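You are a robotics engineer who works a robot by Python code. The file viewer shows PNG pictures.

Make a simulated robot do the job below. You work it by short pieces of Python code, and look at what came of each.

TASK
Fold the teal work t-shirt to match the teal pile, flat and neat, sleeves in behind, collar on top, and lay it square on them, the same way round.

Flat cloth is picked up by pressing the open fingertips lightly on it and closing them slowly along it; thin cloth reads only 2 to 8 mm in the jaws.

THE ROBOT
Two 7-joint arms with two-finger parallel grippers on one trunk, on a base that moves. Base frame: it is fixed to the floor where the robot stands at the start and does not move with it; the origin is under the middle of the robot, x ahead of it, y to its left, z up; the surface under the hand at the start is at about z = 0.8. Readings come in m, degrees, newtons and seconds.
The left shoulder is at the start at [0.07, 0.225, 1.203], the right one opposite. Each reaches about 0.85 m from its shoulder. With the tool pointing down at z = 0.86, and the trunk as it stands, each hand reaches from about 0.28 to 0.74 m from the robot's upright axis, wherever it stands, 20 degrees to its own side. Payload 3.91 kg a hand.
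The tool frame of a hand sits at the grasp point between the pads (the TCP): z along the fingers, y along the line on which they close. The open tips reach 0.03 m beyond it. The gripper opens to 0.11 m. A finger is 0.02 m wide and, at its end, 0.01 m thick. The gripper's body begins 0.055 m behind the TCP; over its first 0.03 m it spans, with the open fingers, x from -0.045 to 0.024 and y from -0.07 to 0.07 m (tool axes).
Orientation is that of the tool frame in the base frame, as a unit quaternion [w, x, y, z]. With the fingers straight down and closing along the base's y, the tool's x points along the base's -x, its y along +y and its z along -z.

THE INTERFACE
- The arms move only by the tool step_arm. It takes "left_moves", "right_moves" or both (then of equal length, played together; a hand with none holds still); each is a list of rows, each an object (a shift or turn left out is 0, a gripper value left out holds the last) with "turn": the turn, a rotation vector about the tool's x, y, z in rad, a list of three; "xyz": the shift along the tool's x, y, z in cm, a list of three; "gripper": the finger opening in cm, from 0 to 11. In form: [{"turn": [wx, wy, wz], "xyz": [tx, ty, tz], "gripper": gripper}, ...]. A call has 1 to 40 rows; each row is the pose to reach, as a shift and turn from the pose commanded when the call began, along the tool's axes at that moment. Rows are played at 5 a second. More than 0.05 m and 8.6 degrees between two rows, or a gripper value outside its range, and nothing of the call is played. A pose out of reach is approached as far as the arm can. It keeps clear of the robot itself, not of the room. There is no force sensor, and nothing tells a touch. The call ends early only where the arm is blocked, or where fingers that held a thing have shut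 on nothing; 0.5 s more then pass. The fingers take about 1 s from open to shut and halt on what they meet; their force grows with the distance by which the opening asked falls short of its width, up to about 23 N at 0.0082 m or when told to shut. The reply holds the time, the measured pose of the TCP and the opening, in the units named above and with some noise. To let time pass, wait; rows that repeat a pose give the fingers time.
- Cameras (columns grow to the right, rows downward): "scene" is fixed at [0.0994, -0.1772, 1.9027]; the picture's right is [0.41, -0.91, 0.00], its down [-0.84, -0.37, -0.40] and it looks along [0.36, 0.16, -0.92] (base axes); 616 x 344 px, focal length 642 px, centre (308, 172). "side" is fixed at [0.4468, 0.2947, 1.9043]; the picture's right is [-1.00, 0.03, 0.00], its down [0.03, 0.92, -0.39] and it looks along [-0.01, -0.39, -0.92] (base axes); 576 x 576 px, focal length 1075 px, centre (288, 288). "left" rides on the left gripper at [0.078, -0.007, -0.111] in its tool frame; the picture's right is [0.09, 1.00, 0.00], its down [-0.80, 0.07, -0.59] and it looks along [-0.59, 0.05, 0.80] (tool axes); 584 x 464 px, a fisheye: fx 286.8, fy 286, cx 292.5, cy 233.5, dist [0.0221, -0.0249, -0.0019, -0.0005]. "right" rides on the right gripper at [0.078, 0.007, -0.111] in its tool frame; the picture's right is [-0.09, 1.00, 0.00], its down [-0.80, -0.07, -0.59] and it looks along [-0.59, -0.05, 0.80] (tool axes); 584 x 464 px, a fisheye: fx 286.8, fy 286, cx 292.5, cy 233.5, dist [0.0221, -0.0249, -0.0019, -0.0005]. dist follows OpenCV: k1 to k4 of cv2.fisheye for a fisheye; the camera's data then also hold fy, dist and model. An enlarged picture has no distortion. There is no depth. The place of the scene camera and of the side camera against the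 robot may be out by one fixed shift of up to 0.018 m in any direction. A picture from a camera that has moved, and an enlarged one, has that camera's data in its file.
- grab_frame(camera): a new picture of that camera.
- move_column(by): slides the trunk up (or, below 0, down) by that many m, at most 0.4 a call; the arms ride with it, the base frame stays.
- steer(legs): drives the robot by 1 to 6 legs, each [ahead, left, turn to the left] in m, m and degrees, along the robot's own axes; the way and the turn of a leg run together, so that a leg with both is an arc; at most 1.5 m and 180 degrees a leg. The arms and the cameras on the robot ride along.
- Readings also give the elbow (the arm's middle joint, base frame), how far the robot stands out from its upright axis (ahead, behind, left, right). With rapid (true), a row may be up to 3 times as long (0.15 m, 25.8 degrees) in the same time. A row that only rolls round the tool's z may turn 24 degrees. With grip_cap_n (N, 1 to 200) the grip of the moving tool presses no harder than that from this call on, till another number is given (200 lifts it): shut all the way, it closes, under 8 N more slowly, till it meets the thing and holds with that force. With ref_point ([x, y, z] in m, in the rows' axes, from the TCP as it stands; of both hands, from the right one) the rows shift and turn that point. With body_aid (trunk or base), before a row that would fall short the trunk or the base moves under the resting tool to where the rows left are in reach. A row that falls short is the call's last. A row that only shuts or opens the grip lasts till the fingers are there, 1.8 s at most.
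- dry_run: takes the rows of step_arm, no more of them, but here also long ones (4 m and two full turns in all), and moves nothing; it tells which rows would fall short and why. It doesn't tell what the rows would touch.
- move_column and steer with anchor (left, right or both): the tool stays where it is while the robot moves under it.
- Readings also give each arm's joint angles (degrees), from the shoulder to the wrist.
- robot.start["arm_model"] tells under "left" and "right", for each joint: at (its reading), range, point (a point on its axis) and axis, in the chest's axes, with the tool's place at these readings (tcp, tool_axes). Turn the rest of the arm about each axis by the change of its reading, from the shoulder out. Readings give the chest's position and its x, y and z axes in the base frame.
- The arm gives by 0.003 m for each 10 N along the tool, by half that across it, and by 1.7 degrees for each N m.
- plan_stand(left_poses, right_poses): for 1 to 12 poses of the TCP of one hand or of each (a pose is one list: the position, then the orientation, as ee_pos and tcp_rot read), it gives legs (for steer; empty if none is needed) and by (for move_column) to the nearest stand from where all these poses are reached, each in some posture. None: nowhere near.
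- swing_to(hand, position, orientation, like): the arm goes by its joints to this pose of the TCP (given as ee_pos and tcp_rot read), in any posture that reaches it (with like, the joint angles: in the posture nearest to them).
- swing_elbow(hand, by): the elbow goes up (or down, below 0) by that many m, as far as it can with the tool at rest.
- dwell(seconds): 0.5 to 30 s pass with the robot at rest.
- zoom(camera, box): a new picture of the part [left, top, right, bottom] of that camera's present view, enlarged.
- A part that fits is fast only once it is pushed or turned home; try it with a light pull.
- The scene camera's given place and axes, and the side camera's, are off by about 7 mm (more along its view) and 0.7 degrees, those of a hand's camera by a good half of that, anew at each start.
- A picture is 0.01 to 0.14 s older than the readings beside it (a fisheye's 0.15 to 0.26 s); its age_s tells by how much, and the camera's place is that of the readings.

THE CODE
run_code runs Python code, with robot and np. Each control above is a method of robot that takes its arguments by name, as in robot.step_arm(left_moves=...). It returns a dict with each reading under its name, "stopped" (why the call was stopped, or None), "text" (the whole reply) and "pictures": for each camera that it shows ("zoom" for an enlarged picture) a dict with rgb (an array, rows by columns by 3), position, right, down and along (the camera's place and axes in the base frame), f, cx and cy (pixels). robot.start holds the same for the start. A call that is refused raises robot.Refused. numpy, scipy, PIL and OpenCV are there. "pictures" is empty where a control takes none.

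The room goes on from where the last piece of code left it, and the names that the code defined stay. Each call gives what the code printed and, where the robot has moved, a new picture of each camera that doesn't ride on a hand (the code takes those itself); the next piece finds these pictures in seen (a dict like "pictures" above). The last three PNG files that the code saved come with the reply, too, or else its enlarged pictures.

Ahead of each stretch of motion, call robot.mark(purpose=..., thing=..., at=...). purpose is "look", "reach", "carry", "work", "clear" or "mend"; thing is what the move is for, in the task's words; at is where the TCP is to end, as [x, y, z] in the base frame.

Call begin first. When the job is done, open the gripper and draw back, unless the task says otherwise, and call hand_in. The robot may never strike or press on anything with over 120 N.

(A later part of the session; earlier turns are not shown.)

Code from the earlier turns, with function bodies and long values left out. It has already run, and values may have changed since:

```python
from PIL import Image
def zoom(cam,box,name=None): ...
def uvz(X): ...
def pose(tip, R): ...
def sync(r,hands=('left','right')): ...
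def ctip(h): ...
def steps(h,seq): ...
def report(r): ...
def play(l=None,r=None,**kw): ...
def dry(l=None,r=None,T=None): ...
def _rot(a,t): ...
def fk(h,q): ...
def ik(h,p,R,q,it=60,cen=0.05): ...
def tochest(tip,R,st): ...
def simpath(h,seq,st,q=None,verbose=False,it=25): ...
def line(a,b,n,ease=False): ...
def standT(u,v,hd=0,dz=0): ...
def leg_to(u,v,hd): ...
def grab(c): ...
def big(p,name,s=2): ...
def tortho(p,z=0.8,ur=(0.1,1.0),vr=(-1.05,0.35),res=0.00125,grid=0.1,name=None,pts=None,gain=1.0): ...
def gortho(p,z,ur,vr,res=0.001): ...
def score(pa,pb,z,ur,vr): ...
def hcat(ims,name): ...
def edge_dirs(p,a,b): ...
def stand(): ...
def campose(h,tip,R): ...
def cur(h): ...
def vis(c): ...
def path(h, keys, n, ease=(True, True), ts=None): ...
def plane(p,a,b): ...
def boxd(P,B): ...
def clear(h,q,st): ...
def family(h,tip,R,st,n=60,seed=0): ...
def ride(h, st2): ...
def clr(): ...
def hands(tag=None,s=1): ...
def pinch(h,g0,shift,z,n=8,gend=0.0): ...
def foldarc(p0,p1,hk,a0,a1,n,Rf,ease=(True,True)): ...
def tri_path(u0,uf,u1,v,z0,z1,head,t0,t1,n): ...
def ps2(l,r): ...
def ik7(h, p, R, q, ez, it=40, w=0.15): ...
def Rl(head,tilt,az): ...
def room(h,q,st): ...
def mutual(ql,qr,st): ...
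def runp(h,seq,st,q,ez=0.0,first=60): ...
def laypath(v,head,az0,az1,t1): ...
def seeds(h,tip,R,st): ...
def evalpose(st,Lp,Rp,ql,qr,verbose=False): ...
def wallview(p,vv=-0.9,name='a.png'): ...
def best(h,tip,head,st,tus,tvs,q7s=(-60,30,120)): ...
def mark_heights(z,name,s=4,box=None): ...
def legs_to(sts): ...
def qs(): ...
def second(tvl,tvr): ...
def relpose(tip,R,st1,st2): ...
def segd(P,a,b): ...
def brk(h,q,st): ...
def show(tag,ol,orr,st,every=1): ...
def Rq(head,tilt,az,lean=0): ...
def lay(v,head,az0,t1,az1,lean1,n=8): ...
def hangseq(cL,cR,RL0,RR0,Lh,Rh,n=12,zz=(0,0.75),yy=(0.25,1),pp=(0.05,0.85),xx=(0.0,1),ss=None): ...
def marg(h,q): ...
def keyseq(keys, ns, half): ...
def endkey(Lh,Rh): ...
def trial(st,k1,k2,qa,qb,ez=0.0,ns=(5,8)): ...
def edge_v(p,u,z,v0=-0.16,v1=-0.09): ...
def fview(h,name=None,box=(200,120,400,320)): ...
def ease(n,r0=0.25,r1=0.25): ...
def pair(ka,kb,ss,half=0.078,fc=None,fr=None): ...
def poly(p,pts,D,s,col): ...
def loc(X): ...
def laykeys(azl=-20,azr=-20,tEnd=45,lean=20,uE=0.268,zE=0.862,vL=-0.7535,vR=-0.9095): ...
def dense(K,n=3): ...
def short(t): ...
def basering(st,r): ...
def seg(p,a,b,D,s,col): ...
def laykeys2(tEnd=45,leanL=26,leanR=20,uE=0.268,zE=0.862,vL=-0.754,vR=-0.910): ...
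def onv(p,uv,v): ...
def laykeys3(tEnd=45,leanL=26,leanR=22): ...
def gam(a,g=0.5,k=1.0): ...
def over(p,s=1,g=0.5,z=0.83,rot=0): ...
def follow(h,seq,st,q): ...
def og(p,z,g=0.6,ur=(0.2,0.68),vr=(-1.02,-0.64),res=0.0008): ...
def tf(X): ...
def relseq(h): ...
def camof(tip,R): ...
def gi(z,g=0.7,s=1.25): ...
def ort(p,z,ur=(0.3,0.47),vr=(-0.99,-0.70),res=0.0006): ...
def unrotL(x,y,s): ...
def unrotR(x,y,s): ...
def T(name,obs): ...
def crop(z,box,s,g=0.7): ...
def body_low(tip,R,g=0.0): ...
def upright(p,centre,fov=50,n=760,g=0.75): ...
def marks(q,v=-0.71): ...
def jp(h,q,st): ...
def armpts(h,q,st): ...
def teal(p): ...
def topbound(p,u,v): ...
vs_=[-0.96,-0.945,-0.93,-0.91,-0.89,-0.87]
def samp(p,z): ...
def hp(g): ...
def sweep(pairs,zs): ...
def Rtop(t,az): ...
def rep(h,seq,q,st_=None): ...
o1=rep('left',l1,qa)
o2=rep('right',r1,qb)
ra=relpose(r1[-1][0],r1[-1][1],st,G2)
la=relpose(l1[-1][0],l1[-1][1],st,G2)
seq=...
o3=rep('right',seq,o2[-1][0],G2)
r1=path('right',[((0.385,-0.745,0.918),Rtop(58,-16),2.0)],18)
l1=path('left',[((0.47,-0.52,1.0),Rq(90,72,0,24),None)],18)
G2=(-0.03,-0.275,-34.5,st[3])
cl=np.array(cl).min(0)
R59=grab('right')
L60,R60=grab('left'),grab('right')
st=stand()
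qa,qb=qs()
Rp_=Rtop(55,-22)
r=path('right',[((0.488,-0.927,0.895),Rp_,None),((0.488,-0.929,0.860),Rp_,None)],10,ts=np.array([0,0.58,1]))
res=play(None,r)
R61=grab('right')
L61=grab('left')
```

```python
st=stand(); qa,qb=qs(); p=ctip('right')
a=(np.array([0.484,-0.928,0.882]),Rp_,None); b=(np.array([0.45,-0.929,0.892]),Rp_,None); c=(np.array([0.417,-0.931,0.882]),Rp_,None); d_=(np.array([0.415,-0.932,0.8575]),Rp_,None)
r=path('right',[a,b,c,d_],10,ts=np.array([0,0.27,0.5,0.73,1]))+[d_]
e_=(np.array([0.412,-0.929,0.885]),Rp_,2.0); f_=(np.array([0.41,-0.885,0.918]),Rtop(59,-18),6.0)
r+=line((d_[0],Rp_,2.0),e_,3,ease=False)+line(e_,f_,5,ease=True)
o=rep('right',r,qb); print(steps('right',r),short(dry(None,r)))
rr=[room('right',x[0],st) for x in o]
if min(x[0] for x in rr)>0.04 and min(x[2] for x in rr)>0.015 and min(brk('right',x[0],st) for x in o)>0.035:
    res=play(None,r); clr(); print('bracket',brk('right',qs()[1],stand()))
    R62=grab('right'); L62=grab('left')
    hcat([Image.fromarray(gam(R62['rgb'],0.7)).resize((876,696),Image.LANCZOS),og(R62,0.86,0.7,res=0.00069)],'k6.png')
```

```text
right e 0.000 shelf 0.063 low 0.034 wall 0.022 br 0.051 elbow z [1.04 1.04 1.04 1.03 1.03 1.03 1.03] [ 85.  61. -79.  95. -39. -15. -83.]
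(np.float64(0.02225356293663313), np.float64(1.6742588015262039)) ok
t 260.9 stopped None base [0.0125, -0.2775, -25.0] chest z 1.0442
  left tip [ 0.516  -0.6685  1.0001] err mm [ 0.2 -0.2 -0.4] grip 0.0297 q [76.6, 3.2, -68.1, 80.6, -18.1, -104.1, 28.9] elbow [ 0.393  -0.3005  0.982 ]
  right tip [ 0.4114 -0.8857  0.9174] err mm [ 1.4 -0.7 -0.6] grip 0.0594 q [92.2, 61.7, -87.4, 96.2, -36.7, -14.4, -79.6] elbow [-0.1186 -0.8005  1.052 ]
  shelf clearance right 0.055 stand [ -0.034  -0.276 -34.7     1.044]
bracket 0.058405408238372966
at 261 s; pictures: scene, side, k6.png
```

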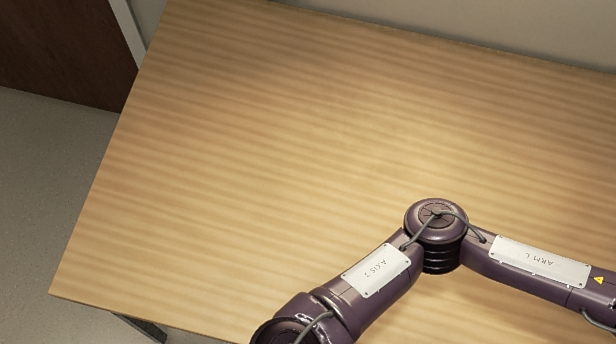

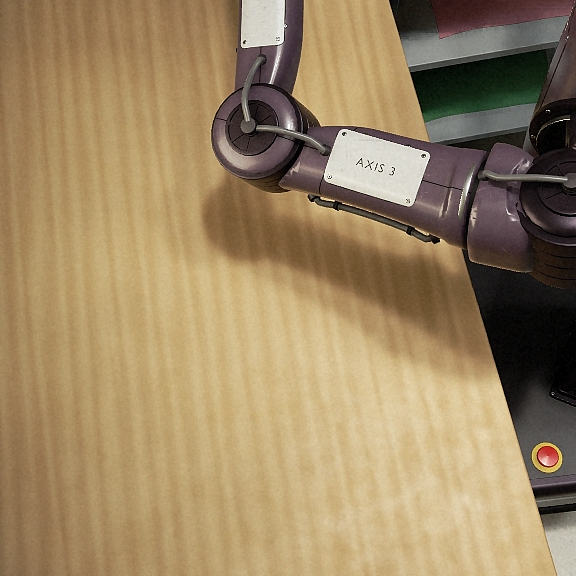

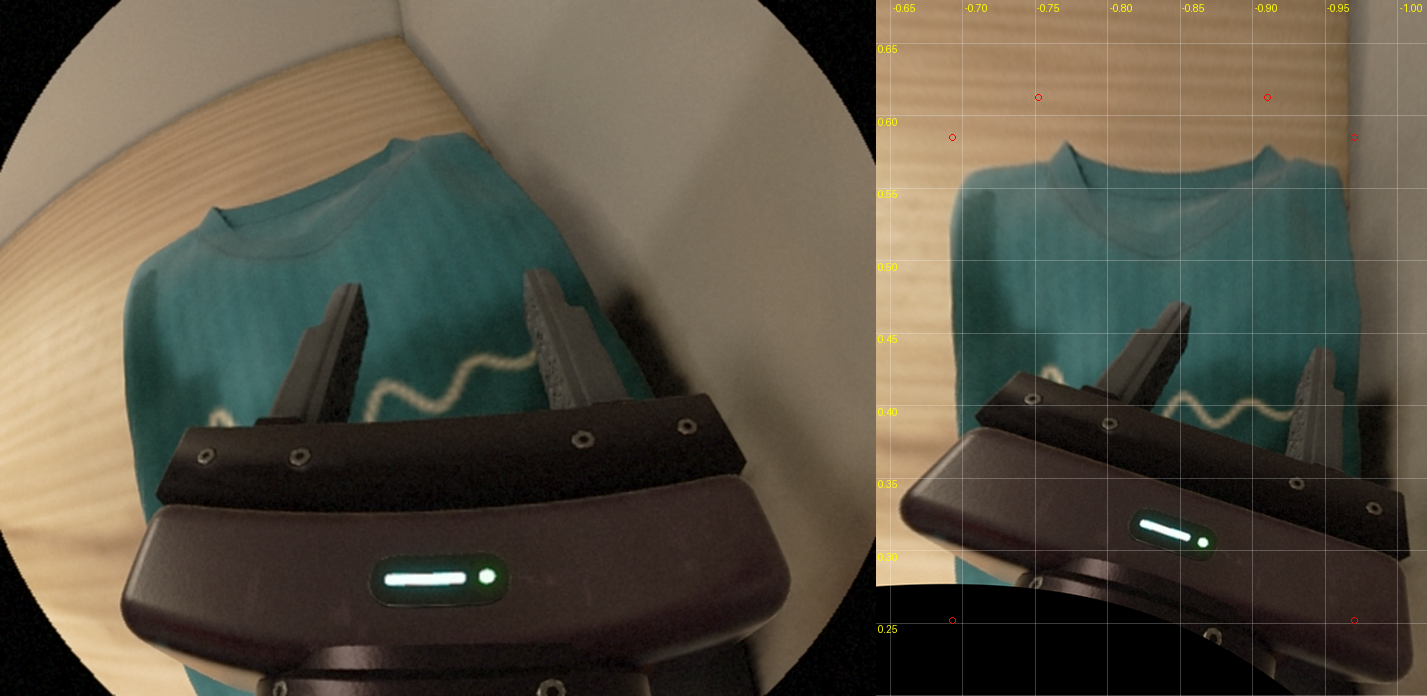

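```python
st=stand(); qa,qb=qs(); G3=(-0.07,-0.02,-34.7,st[3]); cl=[]
for s in np.linspace(0,1,9):
    s4=tuple(np.array(st)*(1-s)+np.array(G3)*s); cl.append(room('right',qb,s4)[:3]+room('left',qa,s4)[:2]+(brk('right',qb,s4),))
cl=np.array(cl).min(0); print('drive',cl.round(3))
robot.mark(purpose='clear',thing='folded teal t-shirt on the teal pile',at=[float(a) for a in pose(*ride('right',G3)[:2])[:3]])
if cl.min()>0.035:
    r=robot.steer(legs=[leg_to(*G3[:3])]); sync(r); report(r); clr()
L63,R63=grab('left'),grab('right')
ZI=zoom('right',[340,70,584,314]); ZJ=zoom('left',[10,150,210,350])
hcat([Image.fromarray(gam(R63['rgb'],0.7)).resize((957,760),Image.LANCZOS),Image.fromarray(upright(ZI,(0.43,-0.80,0.85),75)['rgb'])],'k7.png')
hcat([marks(upright(ZJ,(0.45,-0.75,0.85),45)),og(R63,0.858,0.7,res=0.00063)],'k8.png')
for nm,p in(('R63',R63),('L63',L63)):
    print(nm,uvz(p['position']),vs_[:3])
    for u in np.arange(0.30,0.58,0.04): print('  %.2f'%u,np.round([topbound(p,u,v) for v in vs_[:3]],3))
```

```text
drive [0.055 0.092 0.069 0.061 0.106 0.058]
t 263.4 stopped None base [-0.0643, -0.0294, -24.8] chest z 1.0442
  left tip [ 0.4805 -0.41    0.9997] err mm [0. 0. 0.] grip 0.0297 q [76.6, 3.2, -68.1, 80.6, -18.1, -104.1, 28.9] elbow [ 0.3561 -0.0416  0.982 ]
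  right tip [ 0.3763 -0.6269  0.9174] err mm [0. 0. 0.] grip 0.0594 q [92.2, 61.7, -87.4, 96.3, -36.8, -14.4, -79.6] elbow [-0.1538 -0.5439  1.051 ]
  shelf clearance right 0.073 stand [ -0.068  -0.018 -34.5     1.044]
R63 [ 0.2974 -0.6101  1.0568] [-0.96, -0.945, -0.93]
  0.30 [nan nan nan]
  0.34 [0.867 0.874 0.882]
  0.38 [0.863 0.87  0.878]
  0.42 [0.861 0.871 0.88 ]
  0.46 [0.867 0.874 0.88 ]
  0.50 [0.859 0.865 0.872]
  0.54 [0.853 0.86  0.868]
L63 [ 0.3435 -0.3226  1.0021] [-0.96, -0.945, -0.93]
  0.30 [nan nan nan]
  0.34 [nan nan nan]
  0.38 [nan nan nan]
  0.42 [nan nan nan]
  0.46 [nan nan nan]
  0.50 [nan nan nan]
  0.54 [nan nan nan]
at 263 s; pictures: scene, side, k7.png, k8.png
```

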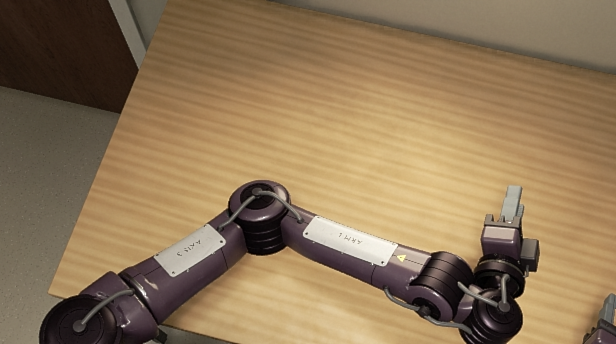

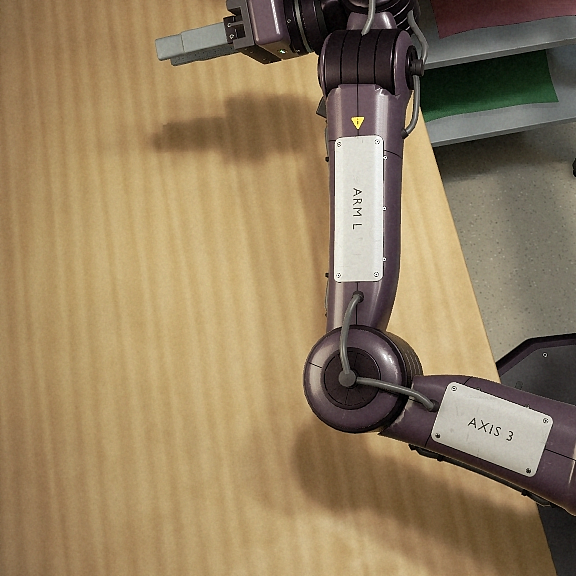

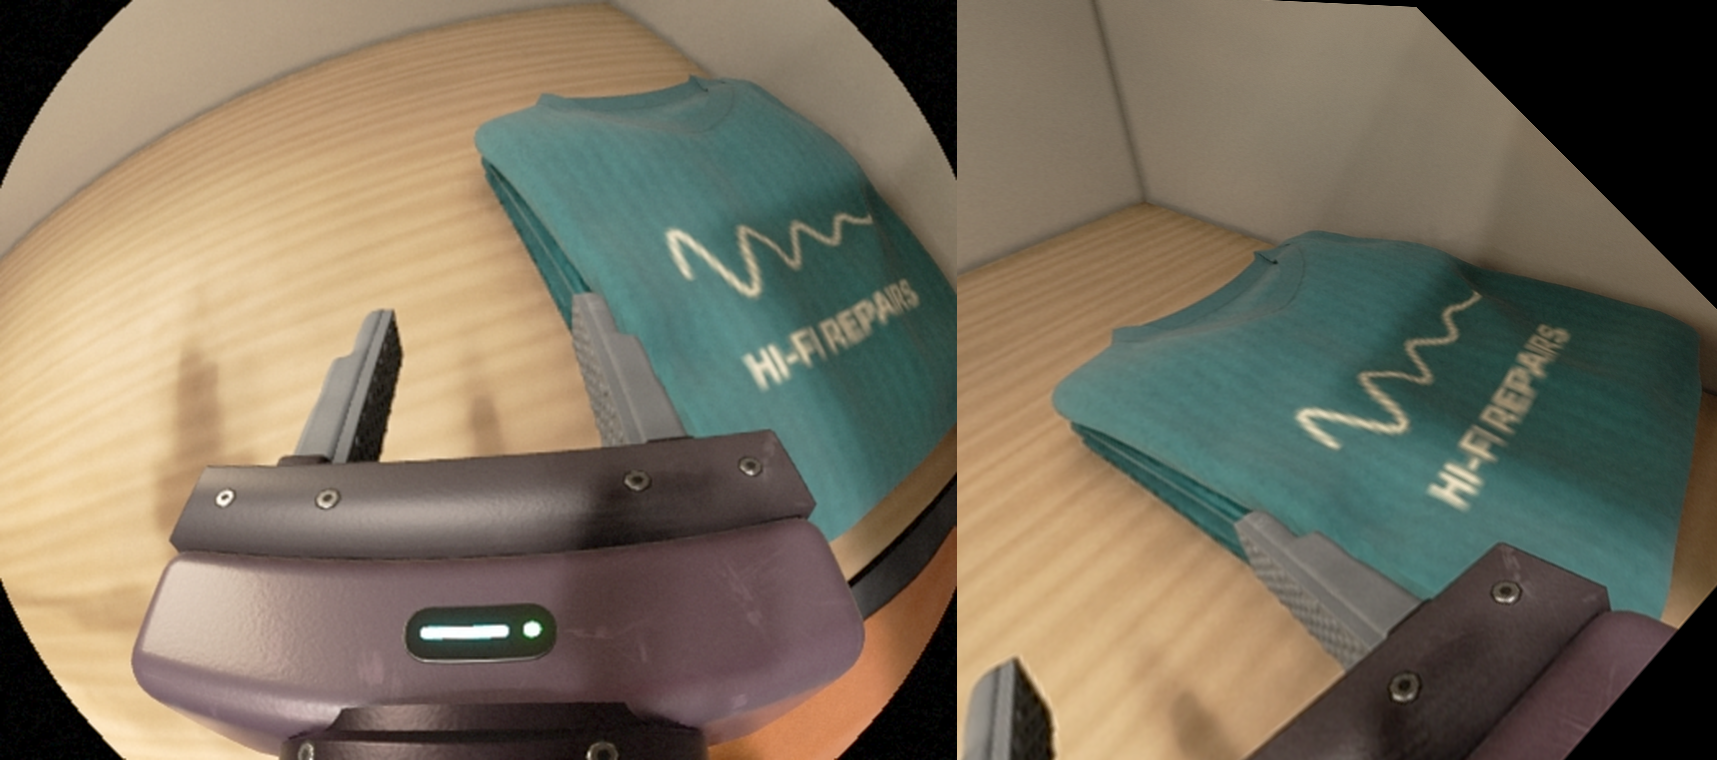

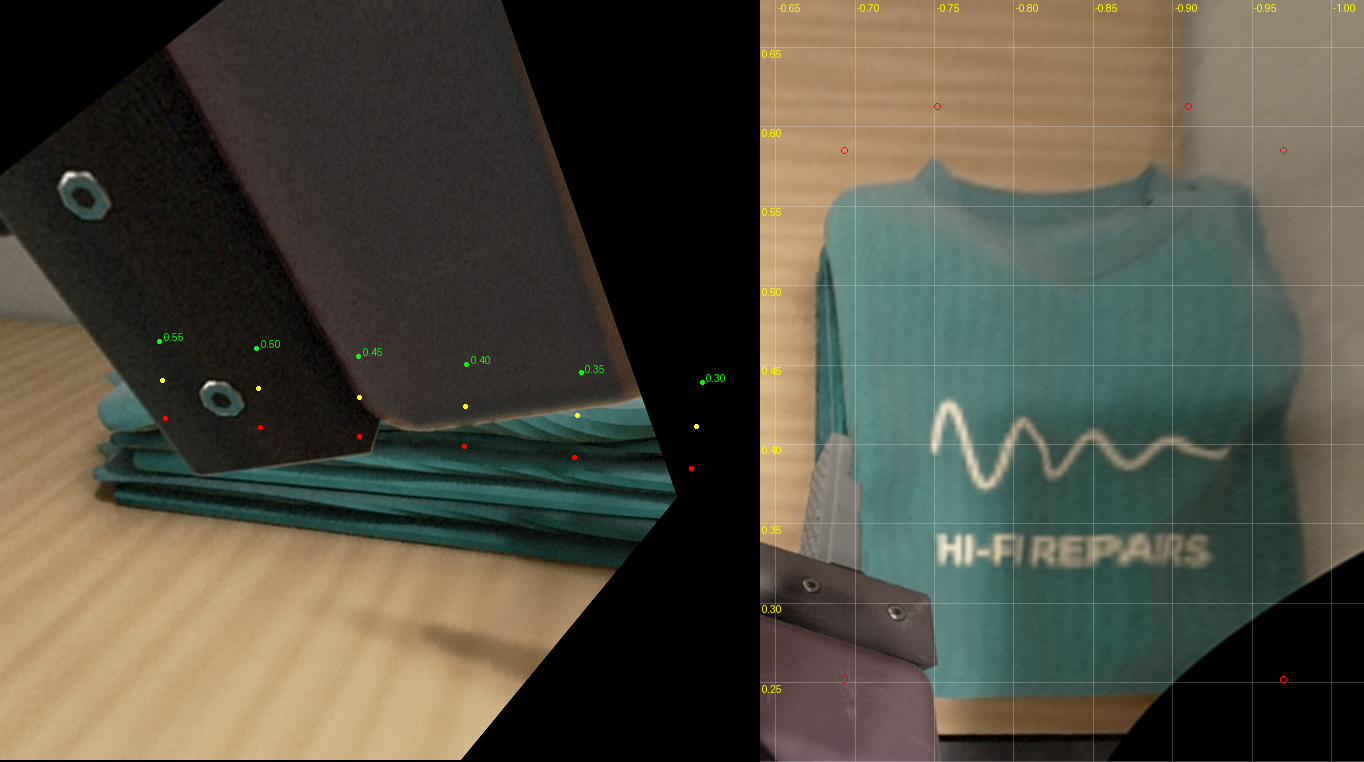

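```python
s1=876/584; s2=957/584
T('left collar tip',[(R62,(214/s1,207/s1)),(R63,(543/s2,93/s2))]); T('right collar tip',[(R62,(393/s1,138/s1)),(R63,(691/s2,74/s2))])
st=stand(); qa,qb=qs()
l=path('left',[((0.46,-0.29,1.01),Rq(90,75,0,20),8.0)],8); r=path('right',[((0.36,-0.50,0.95),Rtop(62,-18),8.0)],8)
o1=rep('left',l,qa); o2=rep('right',r,qb); mu=min(mutual(a[0],b[0],st) for a,b in zip(o1,o2)); d=dry(l,r); print(mu,d,steps('left',l),steps('right',r))
ok=min(room('right',x[0],st)[0] for x in o2)>0.04 and min(room('left',x[0],st)[1] for x in o1)>0.06 and d.startswith('every')
if ok:
    robot.mark(purpose='clear',thing='folded teal t-shirt on the teal pile',at=[float(a) for a in pose(*r[-1][:2])[:3]])
    play(l,r); clr()
    R64=grab('right'); ZK=zoom('right',[384,90,584,290])
    hcat([Image.fromarray(gam(R64['rgb'],0.7)).resize((957,760),Image.LANCZOS),Image.fromarray(upright(ZK,(0.43,-0.81,0.84),58)['rgb'])],'k9.png')
```

```text
left collar tip [ 0.6072 -0.7625  0.8387] [0. 0.]
right collar tip [ 0.6043 -0.9148  0.8394] [0.0005 0.0005]
   left e 0.012 shelf 0.231 low 0.086 wall 0.408 br 0.367 elbow z [0.98 0.97 0.98] [  73.   22.  -71.  109.   -6. -113.   15.]
   right e 0.000 shelf 0.076 low 0.111 wall 0.329 br 0.208 elbow z [1.05 1.05 1.05] [ 92.  62. -81. 117. -46. -30. -64.]
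0.07484788788195251 left hand would fall short: row 4, 5, 6, 7, 8 (row 4: the arm would meet the robot's body; short by 0.017 m and 1.0 degrees; the last pose is in reach with the trunk moved by -0.05 m; with body_aid the robot looks for a place from which the rows are in reach) (np.float64(0.019640450114324696), np.float64(0.8150050026203698)) (np.float64(0.021435306720920227), np.float64(0.490854525335126))
at 263 s; pictures: scene, side
```

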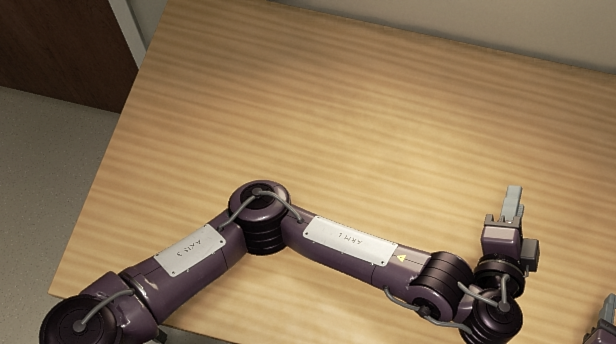

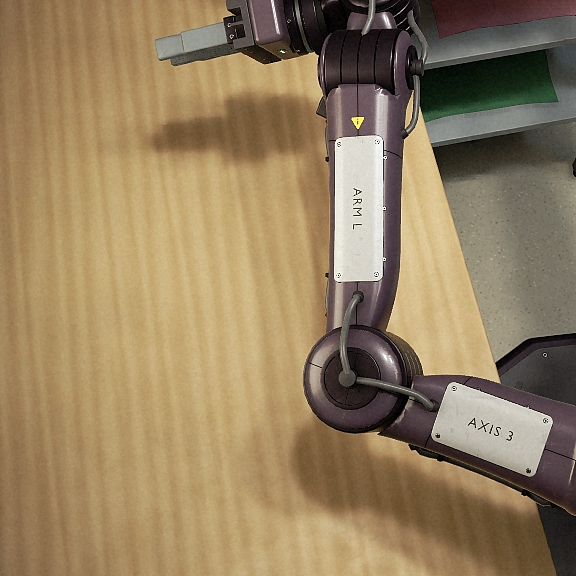

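```python
l=path('left',[((0.55,-0.32,1.02),Rq(90,72,0,28),8.0)],8); r=path('right',[((0.39,-0.505,0.95),Rtop(62,-22),8.0)],8)
o1=rep('left',l,qa); o2=rep('right',r,qb); mu=min(mutual(a[0],b[0],st) for a,b in zip(o1,o2)); d=dry(l,r); print(mu,d)
ok=min(room('right',x[0],st)[0] for x in o2)>0.04 and min(room('left',x[0],st)[1] for x in o1)>0.06 and d.startswith('every') and mu>0.02
if ok:
    robot.mark(purpose='clear',thing='folded teal t-shirt on the teal pile',at=[float(a) for a in pose(*r[-1][:2])[:3]])
    play(l,r); clr()
    R64=grab('right'); ZK=zoom('right',[384,90,584,290])
    hcat([Image.fromarray(gam(R64['rgb'],0.7)).resize((957,760),Image.LANCZOS),Image.fromarray(upright(ZK,(0.43,-0.81,0.84),58)['rgb'])],'k9.png')
```

```text
left e 0.000 shelf 0.229 low 0.087 wall 0.338 br 0.366 elbow z [0.98 0.97 0.97] [ 72.  21. -61.  95. -16. -99.  24.]
   right e 0.000 shelf 0.076 low 0.111 wall 0.329 br 0.208 elbow z [1.05 1.05 1.05] [ 92.  54. -82. 111. -48. -35. -61.]
0.0785889257570978 every row is in reach
t 266.2 stopped None base [-0.0644, -0.0293, -24.8] chest z 1.0442
  left tip [ 0.5503 -0.3194  1.0206] err mm [0.3 0.6 0.6] grip 0.081 q [71.0, 21.3, -59.0, 96.7, -19.4, -99.4, 25.9] elbow [0.3926 0.0475 0.961 ]
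  right tip [ 0.3901 -0.5044  0.9498] err mm [ 0.1  0.6 -0.2] grip 0.0804 q [94.0, 54.1, -83.5, 112.1, -48.2, -35.3, -59.6] elbow [-0.114  -0.5425  1.06  ]
  shelf clearance right 0.079 stand [ -0.068  -0.018 -34.5     1.044]
at 266 s; pictures: scene, side, k9.png
```

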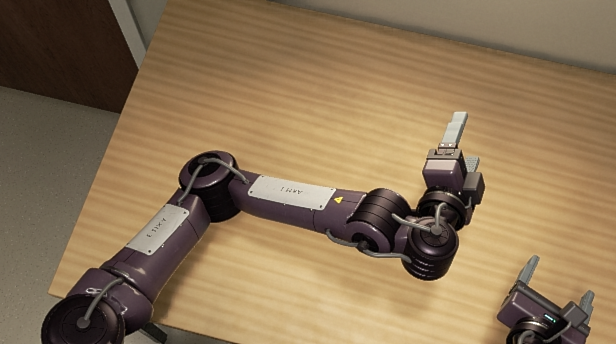

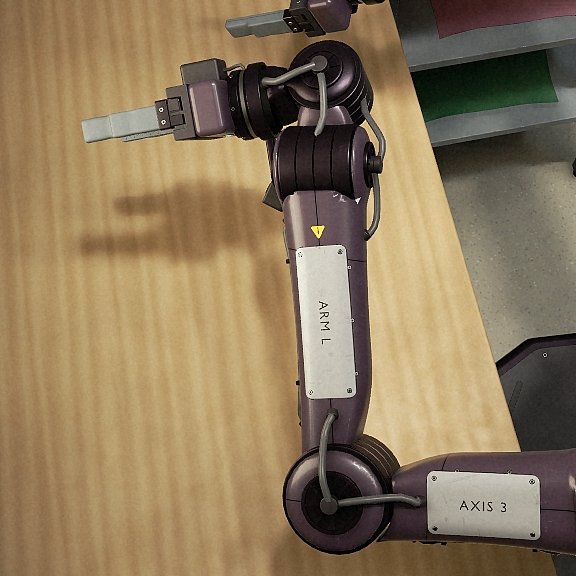

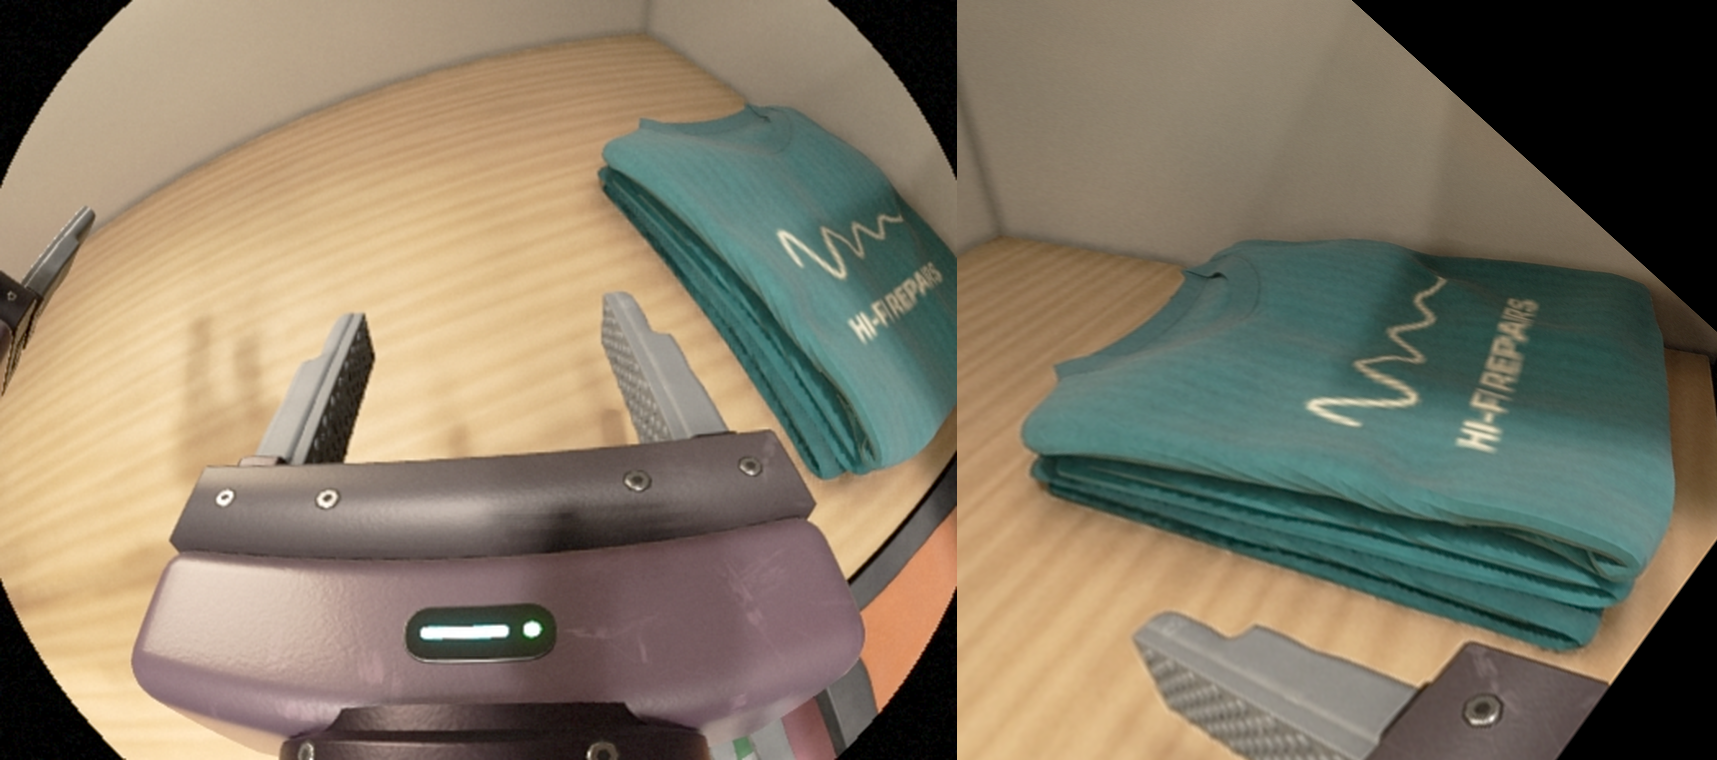

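Request:
hand_in()

```text
Handed in.
```

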